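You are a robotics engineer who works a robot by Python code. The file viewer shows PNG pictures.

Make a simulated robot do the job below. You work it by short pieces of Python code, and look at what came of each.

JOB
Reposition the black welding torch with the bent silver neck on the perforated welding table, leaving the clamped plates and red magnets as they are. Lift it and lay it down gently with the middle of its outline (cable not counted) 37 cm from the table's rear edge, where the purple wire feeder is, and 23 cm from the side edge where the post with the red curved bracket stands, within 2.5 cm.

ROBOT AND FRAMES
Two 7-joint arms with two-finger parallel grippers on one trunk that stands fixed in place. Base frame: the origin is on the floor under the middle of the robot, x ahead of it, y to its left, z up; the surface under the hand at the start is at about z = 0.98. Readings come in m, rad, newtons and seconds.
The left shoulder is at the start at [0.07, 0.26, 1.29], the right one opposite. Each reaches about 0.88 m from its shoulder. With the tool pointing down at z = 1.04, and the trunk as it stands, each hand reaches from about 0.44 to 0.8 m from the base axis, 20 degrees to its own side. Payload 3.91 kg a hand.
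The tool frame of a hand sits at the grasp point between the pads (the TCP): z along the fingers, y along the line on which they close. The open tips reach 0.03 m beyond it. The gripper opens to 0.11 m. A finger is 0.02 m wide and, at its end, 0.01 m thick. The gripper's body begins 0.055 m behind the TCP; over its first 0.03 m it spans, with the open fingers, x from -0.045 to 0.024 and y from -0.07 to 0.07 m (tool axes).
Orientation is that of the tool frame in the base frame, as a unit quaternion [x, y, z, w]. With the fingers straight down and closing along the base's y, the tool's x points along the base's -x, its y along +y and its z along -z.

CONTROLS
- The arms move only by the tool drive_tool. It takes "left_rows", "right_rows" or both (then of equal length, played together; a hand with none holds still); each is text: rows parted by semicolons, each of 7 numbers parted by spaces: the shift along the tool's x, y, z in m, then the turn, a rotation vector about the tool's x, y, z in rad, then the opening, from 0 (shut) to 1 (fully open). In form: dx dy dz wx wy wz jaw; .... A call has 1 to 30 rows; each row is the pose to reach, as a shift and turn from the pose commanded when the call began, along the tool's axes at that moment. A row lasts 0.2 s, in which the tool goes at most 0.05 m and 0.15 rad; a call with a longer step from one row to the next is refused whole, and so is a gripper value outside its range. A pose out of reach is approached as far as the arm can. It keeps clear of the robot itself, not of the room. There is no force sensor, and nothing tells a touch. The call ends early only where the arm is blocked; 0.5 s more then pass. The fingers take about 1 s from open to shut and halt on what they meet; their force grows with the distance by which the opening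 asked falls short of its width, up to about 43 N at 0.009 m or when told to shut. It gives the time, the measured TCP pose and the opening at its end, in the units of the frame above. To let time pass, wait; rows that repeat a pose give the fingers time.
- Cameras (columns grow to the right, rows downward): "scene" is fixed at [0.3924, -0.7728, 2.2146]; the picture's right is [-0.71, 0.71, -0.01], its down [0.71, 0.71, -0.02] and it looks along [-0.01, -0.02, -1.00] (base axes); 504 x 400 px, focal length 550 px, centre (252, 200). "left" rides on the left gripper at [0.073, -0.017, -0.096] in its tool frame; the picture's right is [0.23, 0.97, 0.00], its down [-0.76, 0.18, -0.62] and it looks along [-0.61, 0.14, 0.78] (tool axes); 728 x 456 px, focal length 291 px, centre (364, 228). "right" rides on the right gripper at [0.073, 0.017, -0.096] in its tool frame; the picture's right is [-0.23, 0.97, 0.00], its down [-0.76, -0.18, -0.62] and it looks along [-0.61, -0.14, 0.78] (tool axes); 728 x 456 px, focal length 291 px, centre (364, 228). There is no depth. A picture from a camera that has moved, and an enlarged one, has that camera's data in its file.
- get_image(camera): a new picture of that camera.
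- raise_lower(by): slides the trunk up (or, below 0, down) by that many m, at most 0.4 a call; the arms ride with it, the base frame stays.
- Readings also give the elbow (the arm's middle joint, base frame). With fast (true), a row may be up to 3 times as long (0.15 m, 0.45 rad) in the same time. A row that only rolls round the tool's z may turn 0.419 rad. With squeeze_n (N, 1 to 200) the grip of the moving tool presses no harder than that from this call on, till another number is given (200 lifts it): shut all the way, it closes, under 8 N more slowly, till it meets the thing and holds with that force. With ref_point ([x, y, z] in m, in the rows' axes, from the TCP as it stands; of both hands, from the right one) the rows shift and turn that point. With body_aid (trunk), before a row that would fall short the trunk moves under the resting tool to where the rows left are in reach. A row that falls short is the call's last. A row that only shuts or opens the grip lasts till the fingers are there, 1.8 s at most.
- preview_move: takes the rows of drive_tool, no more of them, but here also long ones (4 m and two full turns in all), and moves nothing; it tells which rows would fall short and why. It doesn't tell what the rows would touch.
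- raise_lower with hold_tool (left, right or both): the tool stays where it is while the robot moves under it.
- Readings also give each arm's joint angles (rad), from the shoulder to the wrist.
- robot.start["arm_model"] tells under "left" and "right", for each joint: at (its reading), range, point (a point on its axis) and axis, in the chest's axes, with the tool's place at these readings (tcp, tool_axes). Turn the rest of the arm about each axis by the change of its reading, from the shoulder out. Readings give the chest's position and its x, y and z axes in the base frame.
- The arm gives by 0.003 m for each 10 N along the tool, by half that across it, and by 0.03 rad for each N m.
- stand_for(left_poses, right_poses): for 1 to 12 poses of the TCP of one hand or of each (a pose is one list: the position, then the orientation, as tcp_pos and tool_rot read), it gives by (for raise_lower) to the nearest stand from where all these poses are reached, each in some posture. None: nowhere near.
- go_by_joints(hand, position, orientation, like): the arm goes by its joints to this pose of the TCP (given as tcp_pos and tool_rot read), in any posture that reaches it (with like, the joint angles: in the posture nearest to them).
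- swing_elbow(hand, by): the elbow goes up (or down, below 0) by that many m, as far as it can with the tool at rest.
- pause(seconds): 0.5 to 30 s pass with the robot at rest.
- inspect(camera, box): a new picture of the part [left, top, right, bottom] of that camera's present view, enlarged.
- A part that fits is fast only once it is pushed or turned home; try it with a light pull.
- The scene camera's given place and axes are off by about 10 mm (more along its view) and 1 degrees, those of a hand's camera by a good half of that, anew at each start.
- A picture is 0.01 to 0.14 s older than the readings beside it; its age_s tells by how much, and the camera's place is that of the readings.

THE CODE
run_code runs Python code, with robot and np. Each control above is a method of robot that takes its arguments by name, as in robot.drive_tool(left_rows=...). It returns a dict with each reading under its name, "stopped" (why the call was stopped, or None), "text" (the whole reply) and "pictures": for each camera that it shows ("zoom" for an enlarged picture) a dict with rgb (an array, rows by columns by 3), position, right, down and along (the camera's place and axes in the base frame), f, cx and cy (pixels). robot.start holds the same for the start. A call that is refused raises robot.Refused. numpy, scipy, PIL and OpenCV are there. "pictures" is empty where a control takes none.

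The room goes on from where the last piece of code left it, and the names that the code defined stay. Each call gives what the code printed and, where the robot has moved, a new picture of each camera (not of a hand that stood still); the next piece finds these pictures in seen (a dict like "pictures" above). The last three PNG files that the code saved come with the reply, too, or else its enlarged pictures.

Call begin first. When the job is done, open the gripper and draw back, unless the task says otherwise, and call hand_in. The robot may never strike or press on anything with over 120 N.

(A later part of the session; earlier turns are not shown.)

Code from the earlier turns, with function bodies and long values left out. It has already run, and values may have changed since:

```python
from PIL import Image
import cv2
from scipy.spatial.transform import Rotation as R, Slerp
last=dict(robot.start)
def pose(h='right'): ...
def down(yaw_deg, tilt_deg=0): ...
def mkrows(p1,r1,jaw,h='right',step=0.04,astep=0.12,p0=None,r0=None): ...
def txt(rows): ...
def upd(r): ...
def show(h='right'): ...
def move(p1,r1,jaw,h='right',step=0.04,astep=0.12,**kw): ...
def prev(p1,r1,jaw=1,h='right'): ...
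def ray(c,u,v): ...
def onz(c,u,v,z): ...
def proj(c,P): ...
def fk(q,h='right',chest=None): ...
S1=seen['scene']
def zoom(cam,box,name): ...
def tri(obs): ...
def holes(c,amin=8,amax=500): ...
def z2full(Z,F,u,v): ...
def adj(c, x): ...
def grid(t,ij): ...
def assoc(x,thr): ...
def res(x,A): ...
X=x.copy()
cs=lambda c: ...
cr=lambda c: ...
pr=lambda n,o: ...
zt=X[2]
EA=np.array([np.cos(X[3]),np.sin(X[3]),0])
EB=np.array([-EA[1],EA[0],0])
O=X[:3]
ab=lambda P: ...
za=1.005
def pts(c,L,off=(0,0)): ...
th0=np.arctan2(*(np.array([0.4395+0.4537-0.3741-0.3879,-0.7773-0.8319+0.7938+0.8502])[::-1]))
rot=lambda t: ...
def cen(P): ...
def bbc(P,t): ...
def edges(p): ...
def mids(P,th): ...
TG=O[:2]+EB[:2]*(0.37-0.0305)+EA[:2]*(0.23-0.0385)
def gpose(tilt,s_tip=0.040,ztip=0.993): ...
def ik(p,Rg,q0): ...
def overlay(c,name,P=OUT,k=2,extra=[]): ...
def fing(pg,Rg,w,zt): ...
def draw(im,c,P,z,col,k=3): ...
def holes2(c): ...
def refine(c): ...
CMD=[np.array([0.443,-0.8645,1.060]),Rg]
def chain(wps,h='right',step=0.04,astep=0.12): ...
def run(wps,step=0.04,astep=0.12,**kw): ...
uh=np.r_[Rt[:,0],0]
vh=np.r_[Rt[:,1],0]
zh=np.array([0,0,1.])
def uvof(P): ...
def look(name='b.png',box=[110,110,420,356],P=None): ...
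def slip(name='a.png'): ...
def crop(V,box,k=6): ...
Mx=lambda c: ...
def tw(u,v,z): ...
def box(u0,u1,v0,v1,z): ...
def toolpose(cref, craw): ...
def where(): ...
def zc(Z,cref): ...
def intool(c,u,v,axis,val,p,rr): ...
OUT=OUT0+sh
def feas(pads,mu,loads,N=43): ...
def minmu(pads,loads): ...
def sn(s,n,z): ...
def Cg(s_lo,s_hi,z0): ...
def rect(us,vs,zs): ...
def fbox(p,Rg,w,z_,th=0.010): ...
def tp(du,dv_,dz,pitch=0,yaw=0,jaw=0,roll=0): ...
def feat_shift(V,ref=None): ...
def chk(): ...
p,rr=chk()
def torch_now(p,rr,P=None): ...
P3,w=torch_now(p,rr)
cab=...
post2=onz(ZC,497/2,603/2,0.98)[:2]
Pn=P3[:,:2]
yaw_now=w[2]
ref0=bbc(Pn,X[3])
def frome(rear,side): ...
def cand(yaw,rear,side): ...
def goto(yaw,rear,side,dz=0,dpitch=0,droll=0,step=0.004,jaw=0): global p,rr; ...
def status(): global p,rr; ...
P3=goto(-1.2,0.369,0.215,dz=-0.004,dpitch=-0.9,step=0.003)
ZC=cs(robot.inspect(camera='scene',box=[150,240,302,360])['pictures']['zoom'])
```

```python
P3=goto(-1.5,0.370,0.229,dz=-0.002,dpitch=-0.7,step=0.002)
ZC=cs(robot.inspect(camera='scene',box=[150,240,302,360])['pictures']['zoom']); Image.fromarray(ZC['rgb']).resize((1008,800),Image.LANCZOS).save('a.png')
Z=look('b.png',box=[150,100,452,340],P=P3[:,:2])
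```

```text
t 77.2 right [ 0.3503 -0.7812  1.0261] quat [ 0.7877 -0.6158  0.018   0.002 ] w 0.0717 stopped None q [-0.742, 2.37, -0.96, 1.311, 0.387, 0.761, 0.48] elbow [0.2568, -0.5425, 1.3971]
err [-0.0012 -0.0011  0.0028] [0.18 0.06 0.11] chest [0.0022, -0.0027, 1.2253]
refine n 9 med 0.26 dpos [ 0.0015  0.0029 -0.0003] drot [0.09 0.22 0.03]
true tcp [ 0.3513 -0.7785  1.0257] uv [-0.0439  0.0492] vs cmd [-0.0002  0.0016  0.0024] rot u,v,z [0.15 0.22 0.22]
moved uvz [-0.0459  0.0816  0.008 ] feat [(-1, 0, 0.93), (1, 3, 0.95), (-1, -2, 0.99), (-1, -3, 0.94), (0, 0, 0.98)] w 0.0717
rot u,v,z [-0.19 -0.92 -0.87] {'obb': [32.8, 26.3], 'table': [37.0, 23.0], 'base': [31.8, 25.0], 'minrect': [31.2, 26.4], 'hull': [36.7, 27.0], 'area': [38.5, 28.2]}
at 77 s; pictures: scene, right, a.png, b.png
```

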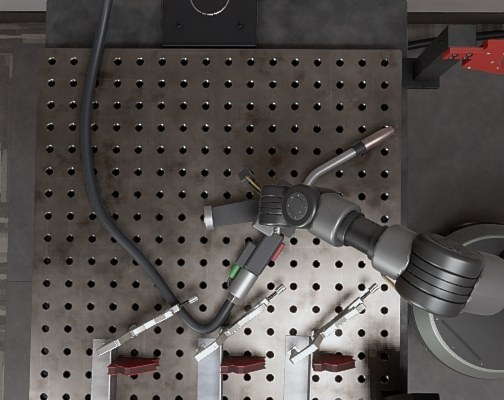

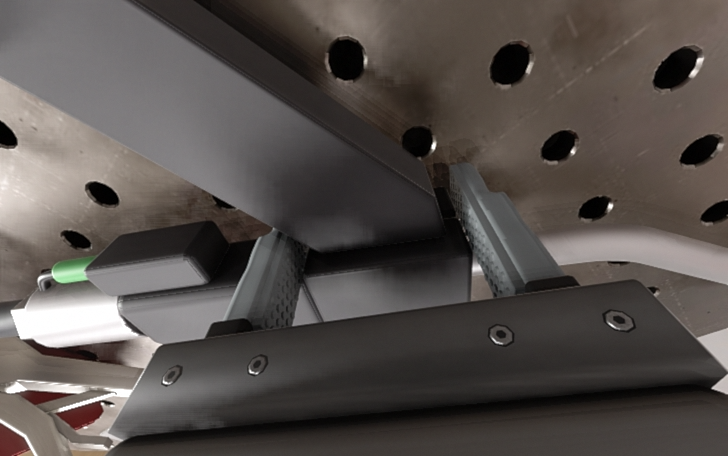

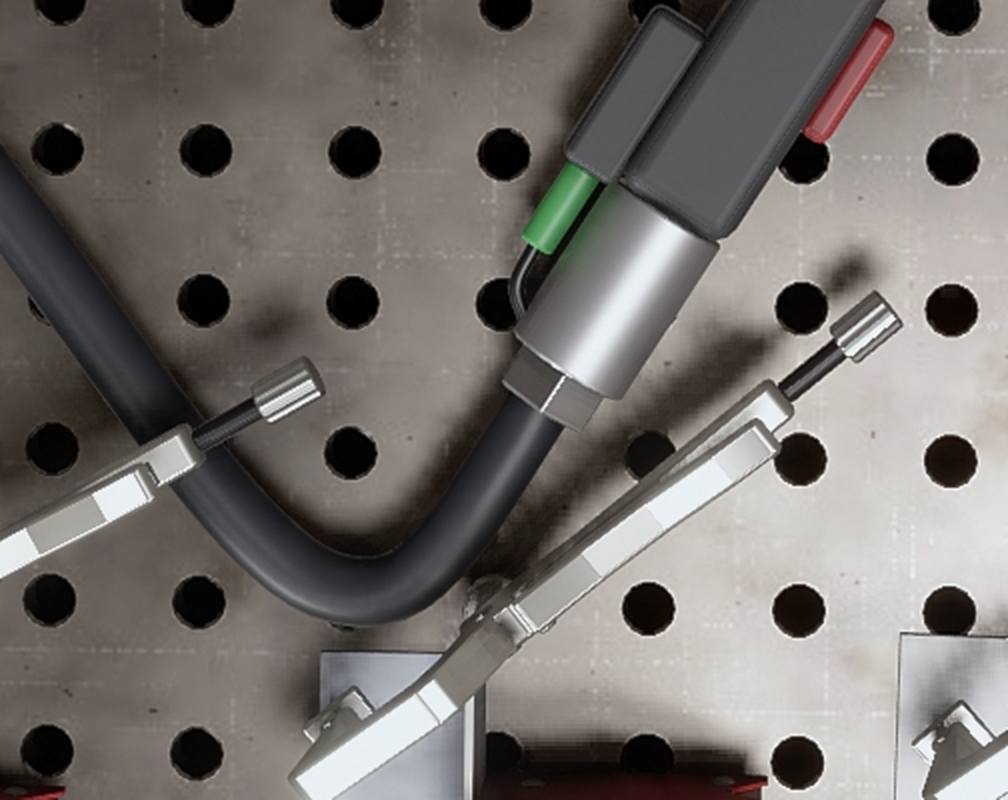

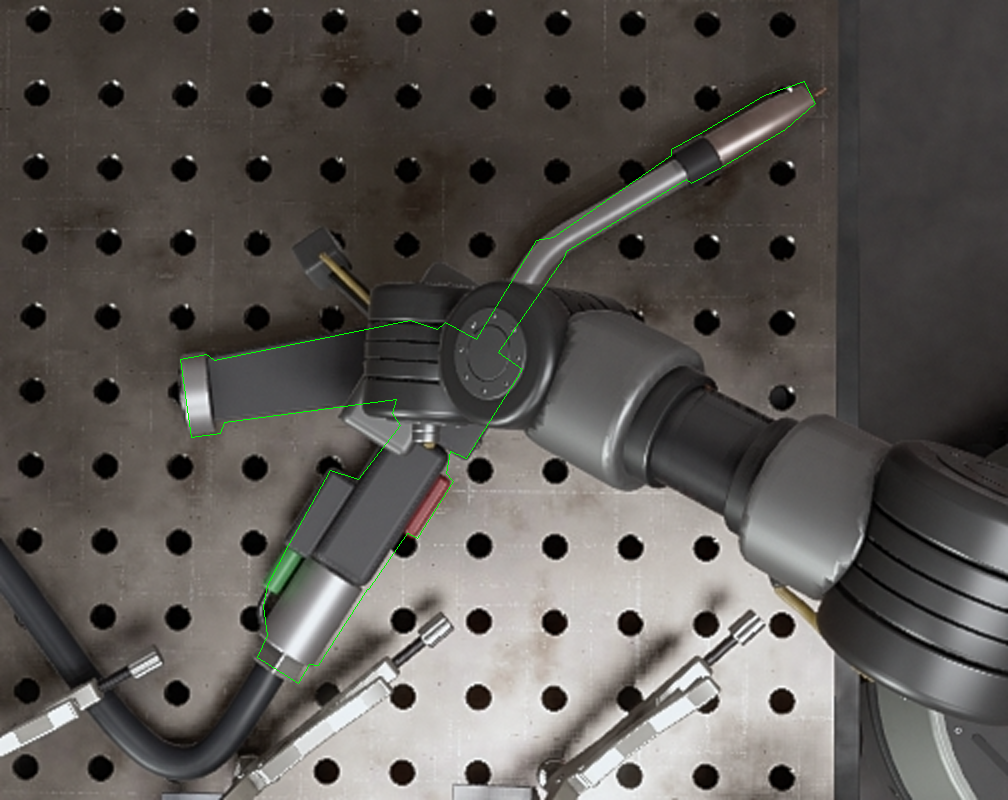

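```python
Rn=R.from_rotvec(vh*np.radians(0.8)+uh*np.radians(0.15))*CMD[1]
r=run([(CMD[0]+[0,0,-0.008],Rn,0)],step=0.001); P3=status()
r=run([(CMD[0]+[0,0,-0.003],Rn,0)],step=0.001); P3=status()
```

```text
t 79.6 right [ 0.3505 -0.7807  1.0181] quat [ 0.7869 -0.6169  0.012   0.002 ] w 0.0717 stopped None q [-0.81, 2.379, -1.007, 1.276, 0.527, 0.757, 0.574] elbow [0.2655, -0.541, 1.3833]
err [-0.001  -0.0006  0.0028] [ 0.67 -0.22 -0.06] chest [0.001, -0.0026, 1.2215]
refine n 8 med 0.4 dpos [ 0.0019  0.0026 -0.0001] drot [0.14 0.23 0.02]
true tcp [ 0.3519 -0.7784  1.0178] uv [-0.0432  0.0492] vs cmd [0.0004 0.0017 0.0025] rot u,v,z [ 0.5  -0.16  0.06]
moved uvz [-0.0452  0.0815  0.0001] feat [(-1, -1, 0.93), (0, 1, 0.95), (-1, -2, 0.98), (-1, -3, 0.93), (0, 0, 0.98)] w 0.0717
rot u,v,z [ 0.3  -0.49 -1.03] {'obb': [32.9, 26.3], 'table': [37.1, 23.0], 'base': [31.9, 25.1], 'minrect': [31.3, 26.4], 'hull': [36.8, 27.0], 'area': [38.6, 28.3]}
t 80.4 right [ 0.3486 -0.7803  1.0184] quat [ 0.7852 -0.6192  0.009   0.001 ] w 0.0717 stopped None q [-0.817, 2.375, -1.004, 1.272, 0.532, 0.761, 0.583] elbow [0.2628, -0.541, 1.3809]
err [-0.0029 -0.0002  0.0061] [ 0.97 -0.02 -0.38] chest [0.0015, -0.0035, 1.2231]
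refine n 8 med 0.27 dpos [0.0015 0.0019 0.0011] drot [ 0.1   0.19 -0.04]
true tcp [ 0.3497 -0.7786  1.0193] uv [-0.0454  0.0495] vs cmd [-0.0018  0.0015  0.0071] rot u,v,z [ 0.87 -0.12 -0.24]
moved uvz [-0.0474  0.0818  0.0016] feat [(-1, -1, 0.92), (0, 1, 0.97), (-1, -1, 0.99), (-1, -2, 0.93), (0, 0, 0.98)] w 0.0717
rot u,v,z [ 0.67 -0.45 -1.32] {'obb': [32.7, 26.1], 'table': [37.0, 22.8], 'base': [31.7, 25.0], 'minrect': [31.1, 26.2], 'hull': [36.6, 26.9], 'area': [38.4, 28.1]}
at 80 s; pictures: scene, right
```

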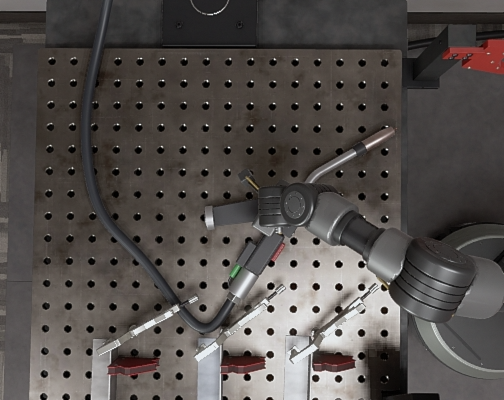

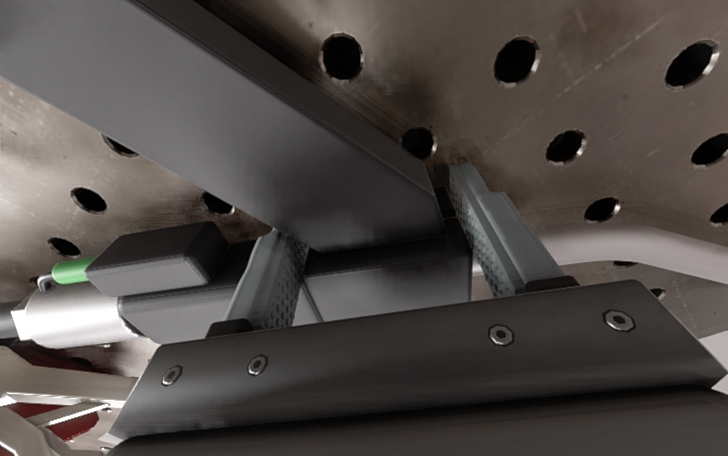

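```python
upd(robot.pause(seconds=0.5)); show(); print(last['chest position'],last['chest axes'])
r=run([(CMD[0]+[0,0,-0.003],Rn,0)],step=0.001); P3=status(); print(last['chest axes'])
Z=zoom('right',[330,110,530,300],'a.png')
```

```text
t 80.9 right [ 0.3485 -0.7804  1.0182] quat [ 0.7852 -0.6192  0.009   0.    ] w 0.0717 stopped None q [-0.815, 2.374, -1.004, 1.271, 0.532, 0.761, 0.583] elbow [0.2677, -0.5402, 1.3826]
[0.0016, -0.0035, 1.223] [[1.0, 0.0, -0.0009], [0.0, 1.0, 0.0016], [0.0009, -0.0016, 1.0]]
t 81.6 right [ 0.349  -0.7797  1.0178] quat [ 0.7861 -0.6181  0.007  -0.001 ] w 0.0717 stopped None q [-0.82, 2.368, -0.997, 1.258, 0.532, 0.773, 0.585] elbow [0.2635, -0.5426, 1.3794]
err [-0.0025  0.0004  0.0085] [ 1.29  0.02 -0.22] chest [0.0005, -0.0011, 1.223]
refine n 7 med 0.32 dpos [-0.0005  0.0018  0.001 ] drot [-0.01 -0.09 -0.02]
true tcp [ 0.3487 -0.7779  1.0188] uv [-0.0462  0.0505] vs cmd [-0.0028  0.0023  0.0095] rot u,v,z [ 1.24 -0.4  -0.26]
moved uvz [-0.0482  0.0828  0.0011] feat [(-2, -3, 0.92), (0, 1, 0.98), (-1, -1, 0.99), (-1, -2, 0.94), (0, 0, 0.98)] w 0.0717
rot u,v,z [ 1.05 -0.72 -1.35] {'obb': [32.7, 26.0], 'table': [37.0, 22.6], 'base': [31.7, 24.9], 'minrect': [31.1, 26.1], 'hull': [36.6, 26.7], 'area': [38.4, 28.0]}
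[[1.0, -0.0001, -0.0005], [0.0001, 1.0, 0.001], [0.0005, -0.001, 1.0]]
at 82 s; pictures: scene, a.png
```

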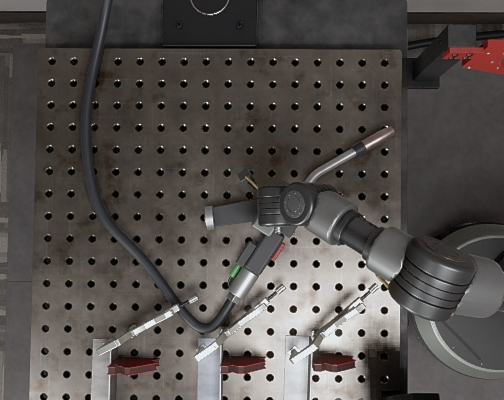

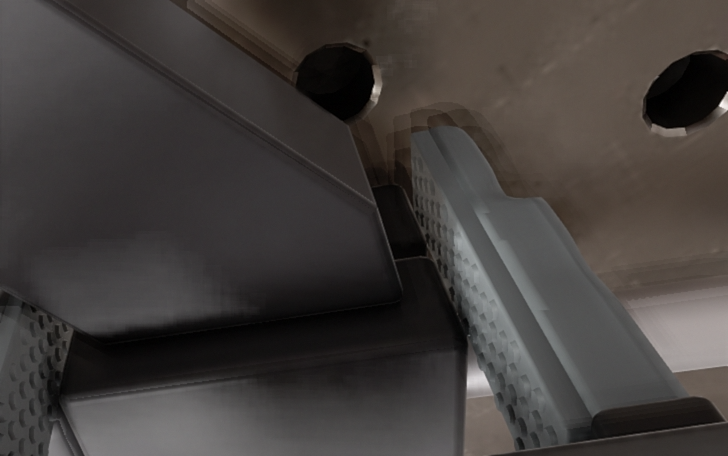

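```python
pc_=CMD[0]+[0,0,0.001]
r=run([(pc_,Rn,0.55),(pc_,Rn,0.60),(pc_,Rn,0.63),(pc_,Rn,0.66),(pc_,Rn,0.69),(pc_,Rn,0.73),(pc_,Rn,0.78),(pc_-0.001*vh,Rn,0.82),(pc_-0.003*vh,Rn,0.82),(pc_-0.003*vh,Rn,0.82)])
_=where()
Z=look('b.png',box=[150,100,452,340],P=P3[:,:2])
```

```text
t 84.6 right [ 0.3515 -0.7813  1.0125] quat [ 0.7869 -0.6169  0.012   0.005 ] w 0.0898 stopped None q [-0.834, 2.37, -0.99, 1.264, 0.522, 0.749, 0.578] elbow [0.2689, -0.5428, 1.3776]
err [-0.0008  0.0017  0.0022] [ 0.4  -0.01 -0.06] chest [0.0002, -0.0006, 1.2227]
refine n 8 med 0.62 dpos [0.0031 0.0021 0.0006] drot [ 0.15  0.4  -0.02]
true tcp [ 0.3538 -0.7795  1.0129] uv [-0.0417  0.0476] vs cmd [0.0015 0.0035 0.0027] rot u,v,z [0.31 0.23 0.19]
at 85 s; pictures: scene, right, b.png
```

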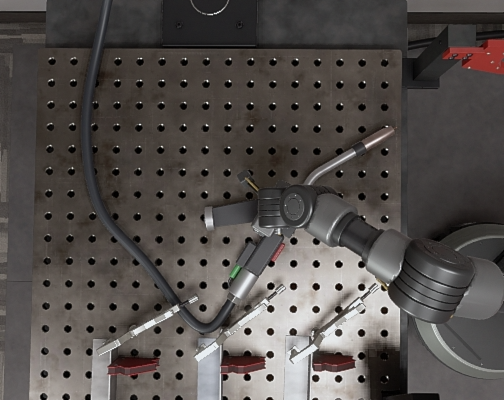

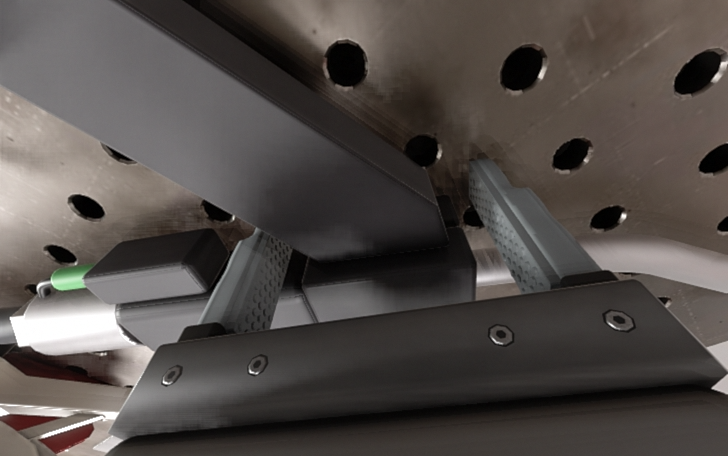

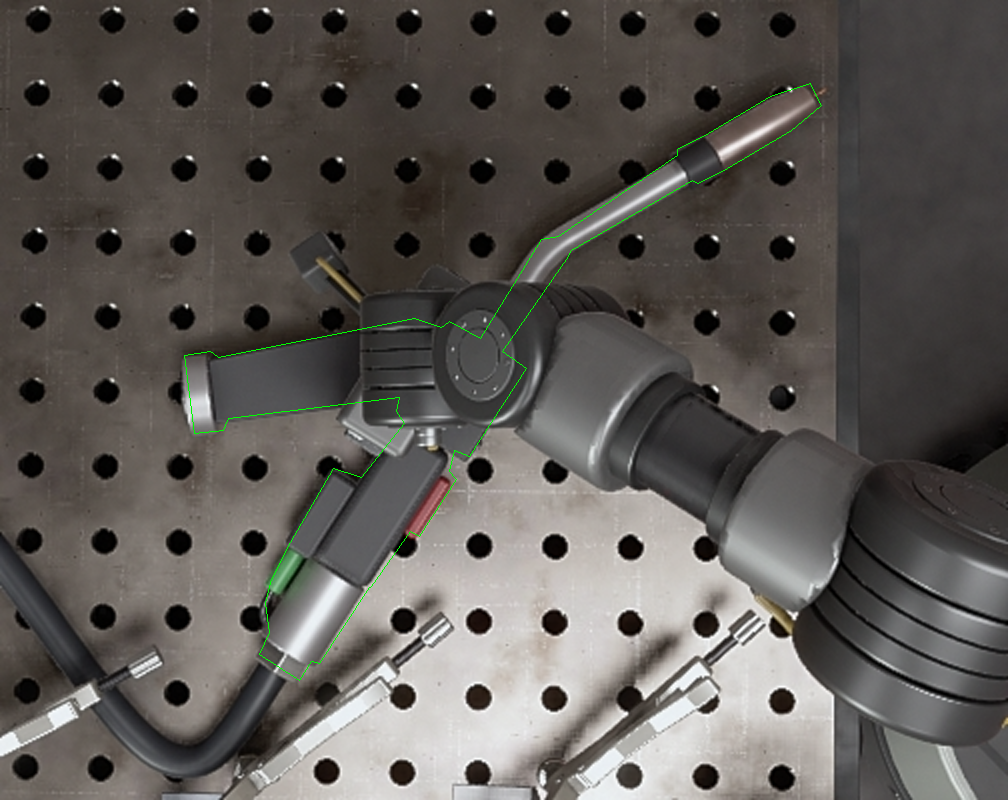

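```python
b0=CMD[0]-0.0015*vh
r=run([(b0+[0,0,0.003],Rn,0.82),(b0+[0,0,0.07],Rn,0.82)],step=0.007)
r=run([(b0+[0,0,0.20],Rn,1.0)],step=0.025)
wps=[(np.array([0.37,-0.56,1.30]),down(20,0),1.0)]
print(robot.preview_move(right_rows=txt(chain(wps,step=0.03)))['text'])
```

```text
t 87.3 right [ 0.3516 -0.7837  1.0842] quat [ 0.786 -0.618  0.013  0.005] w 0.0898 stopped None q [-0.689, 2.423, -1.061, 1.241, 0.513, 0.89, 0.578] elbow [0.251, -0.5289, 1.4158]
err [-0.0011  0.0008  0.0039] [ 0.33 -0.1  -0.22] chest [0.0003, -0.0004, 1.2227]
t 89.8 right [ 0.3537 -0.785   1.2106] quat [ 0.7869 -0.6169  0.012   0.005 ] w 0.1099 stopped None q [-0.489, 2.482, -1.082, 1.084, 0.476, 1.204, 0.599] elbow [0.2144, -0.5156, 1.4624]
err [ 0.001  -0.0005  0.0003] [ 0.4  -0.01 -0.06] chest [0.0004, -0.0007, 1.2227]
every row is in reach
at 90 s; pictures: scene, right
```

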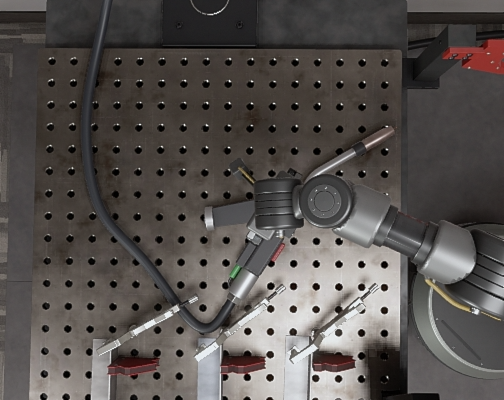

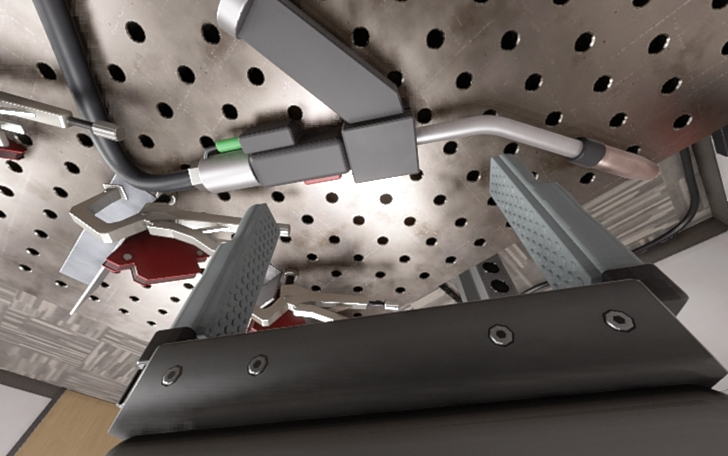

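```python
r=run(wps,step=0.03)
upd(robot.pause(seconds=2))
F={}
for n_,b in dict(tip=[310,110,415,193],blk=[190,180,316,280],butt=[165,250,291,350]).items():
    F[n_]=robot.inspect(camera='scene',box=b)['pictures']['zoom']
Image.fromarray(np.hstack([F[k]['rgb'] for k in ['tip','blk','butt']])).save('a.png')
SF=robot.get_image(camera='scene')['pictures']['scene']
Image.fromarray(np.vstack([cv2.resize(S['rgb'][270:400,70:400],None,fx=3.5,fy=3.5,interpolation=cv2.INTER_CUBIC) for S in (S1,SF)])).save('b.png')
```

```text
t 94.4 right [ 0.3699 -0.5621  1.3025] quat [-0.1761  0.9844 -0.001   0.002 ] w 0.1099 stopped None q [-0.093, 2.56, -0.047, 1.557, -1.375, 0.984, 1.332] elbow [0.1282, -0.4696, 1.5336]
err [-0.0001 -0.0021  0.0025] [-0.07 -0.25  0.28] chest [-0.0002, -0.0009, 1.2224]
at 96 s; pictures: scene, right, a.png, b.png
```

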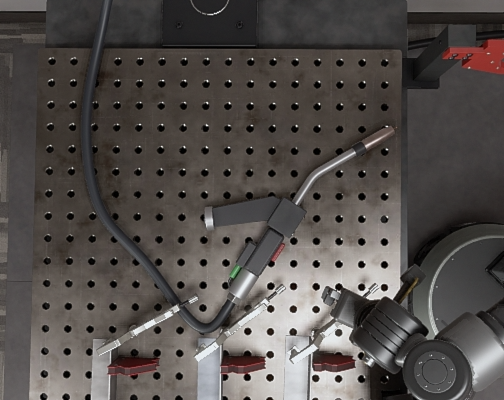

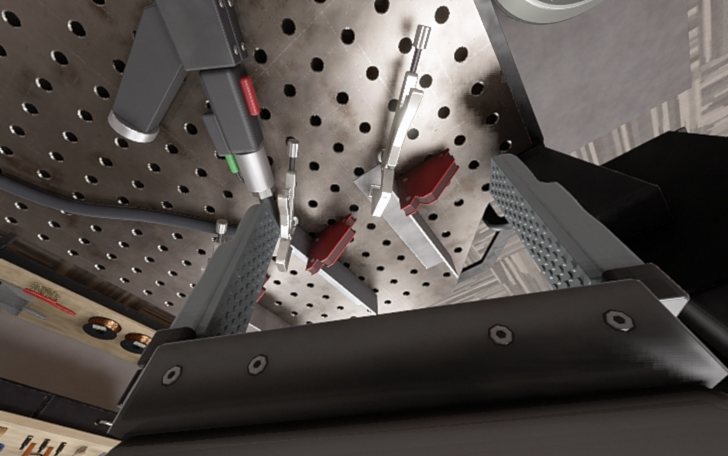

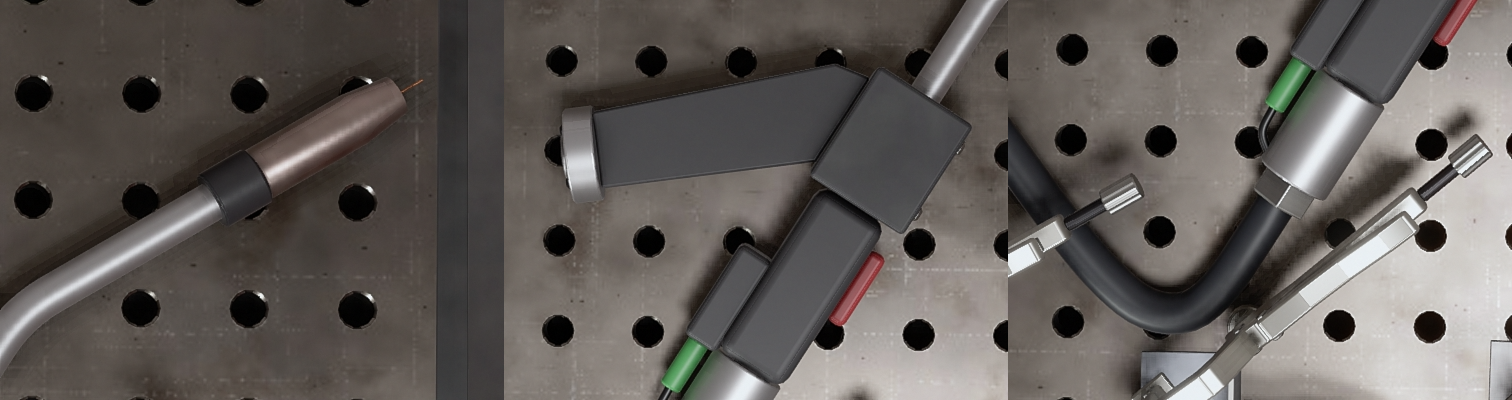

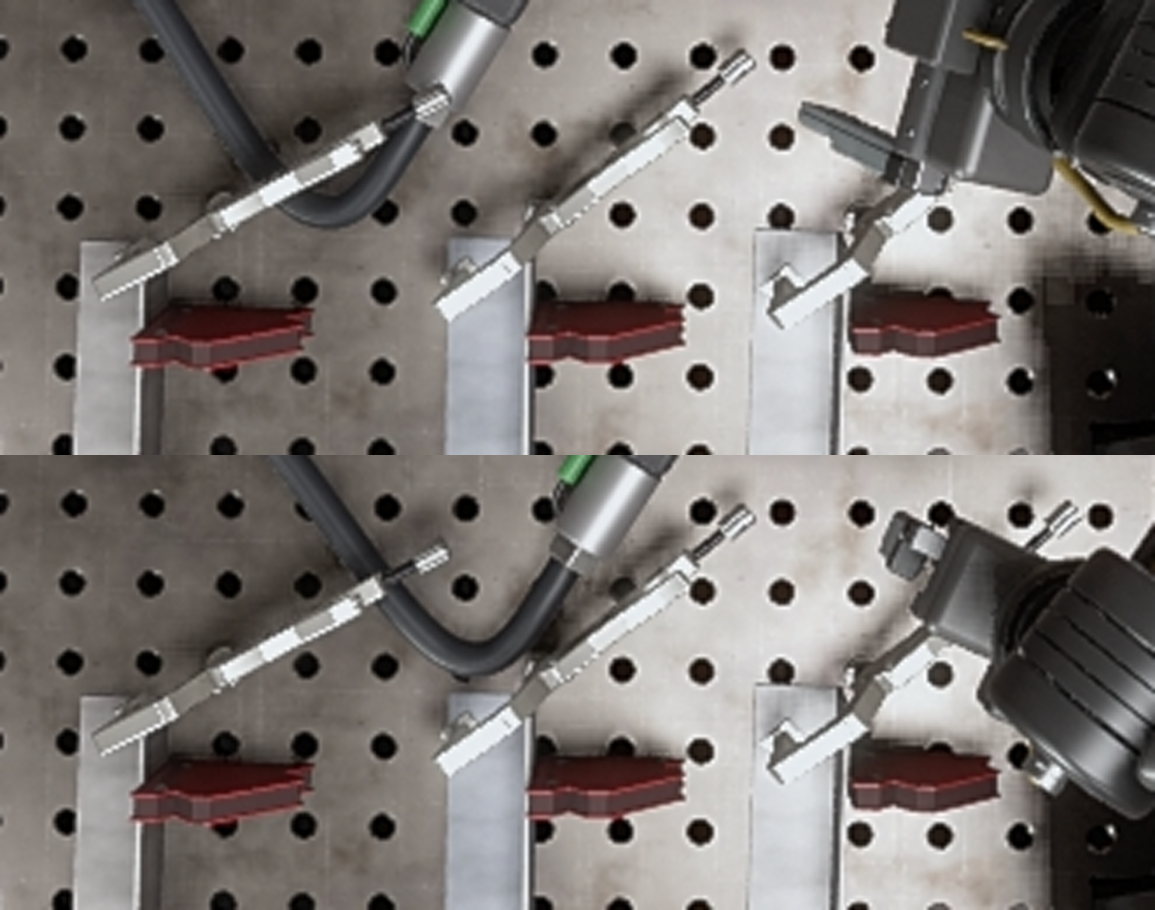

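```python
e_tip_rear=edges(onz(cs(F['tip']),390,77,za)[:2]); e_tip_side=edges(onz(cs(F['tip']),406,108,za)[:2])
e_fl=edges(onz(cs(F['blk']),561-504,110,za)[:2]); e_butt=edges(onz(cs(F['butt']),1301-1008,220,za)[:2])
print('side edge check',edges(onz(cs(F['tip']),438,200,zt)[:2]))
print(e_tip_rear,e_tip_side,e_fl,e_butt)
print('middle: from rear %.1f cm, from side %.1f cm'%(50*(e_tip_rear[0]+e_butt[0]),50*(e_tip_side[1]+e_fl[1])))
```

```text
side edge check [0.22832261 0.00095555]
[0.17571603 0.02903838] [0.18984875 0.02181186] [0.35777333 0.4354413 ] [0.56810364 0.35884195]
middle: from rear 37.2 cm, from side 22.9 cm
at 96 s; pictures: none, as the robot has not moved
```

Request:
hand_in()

```text
Handed in.
```

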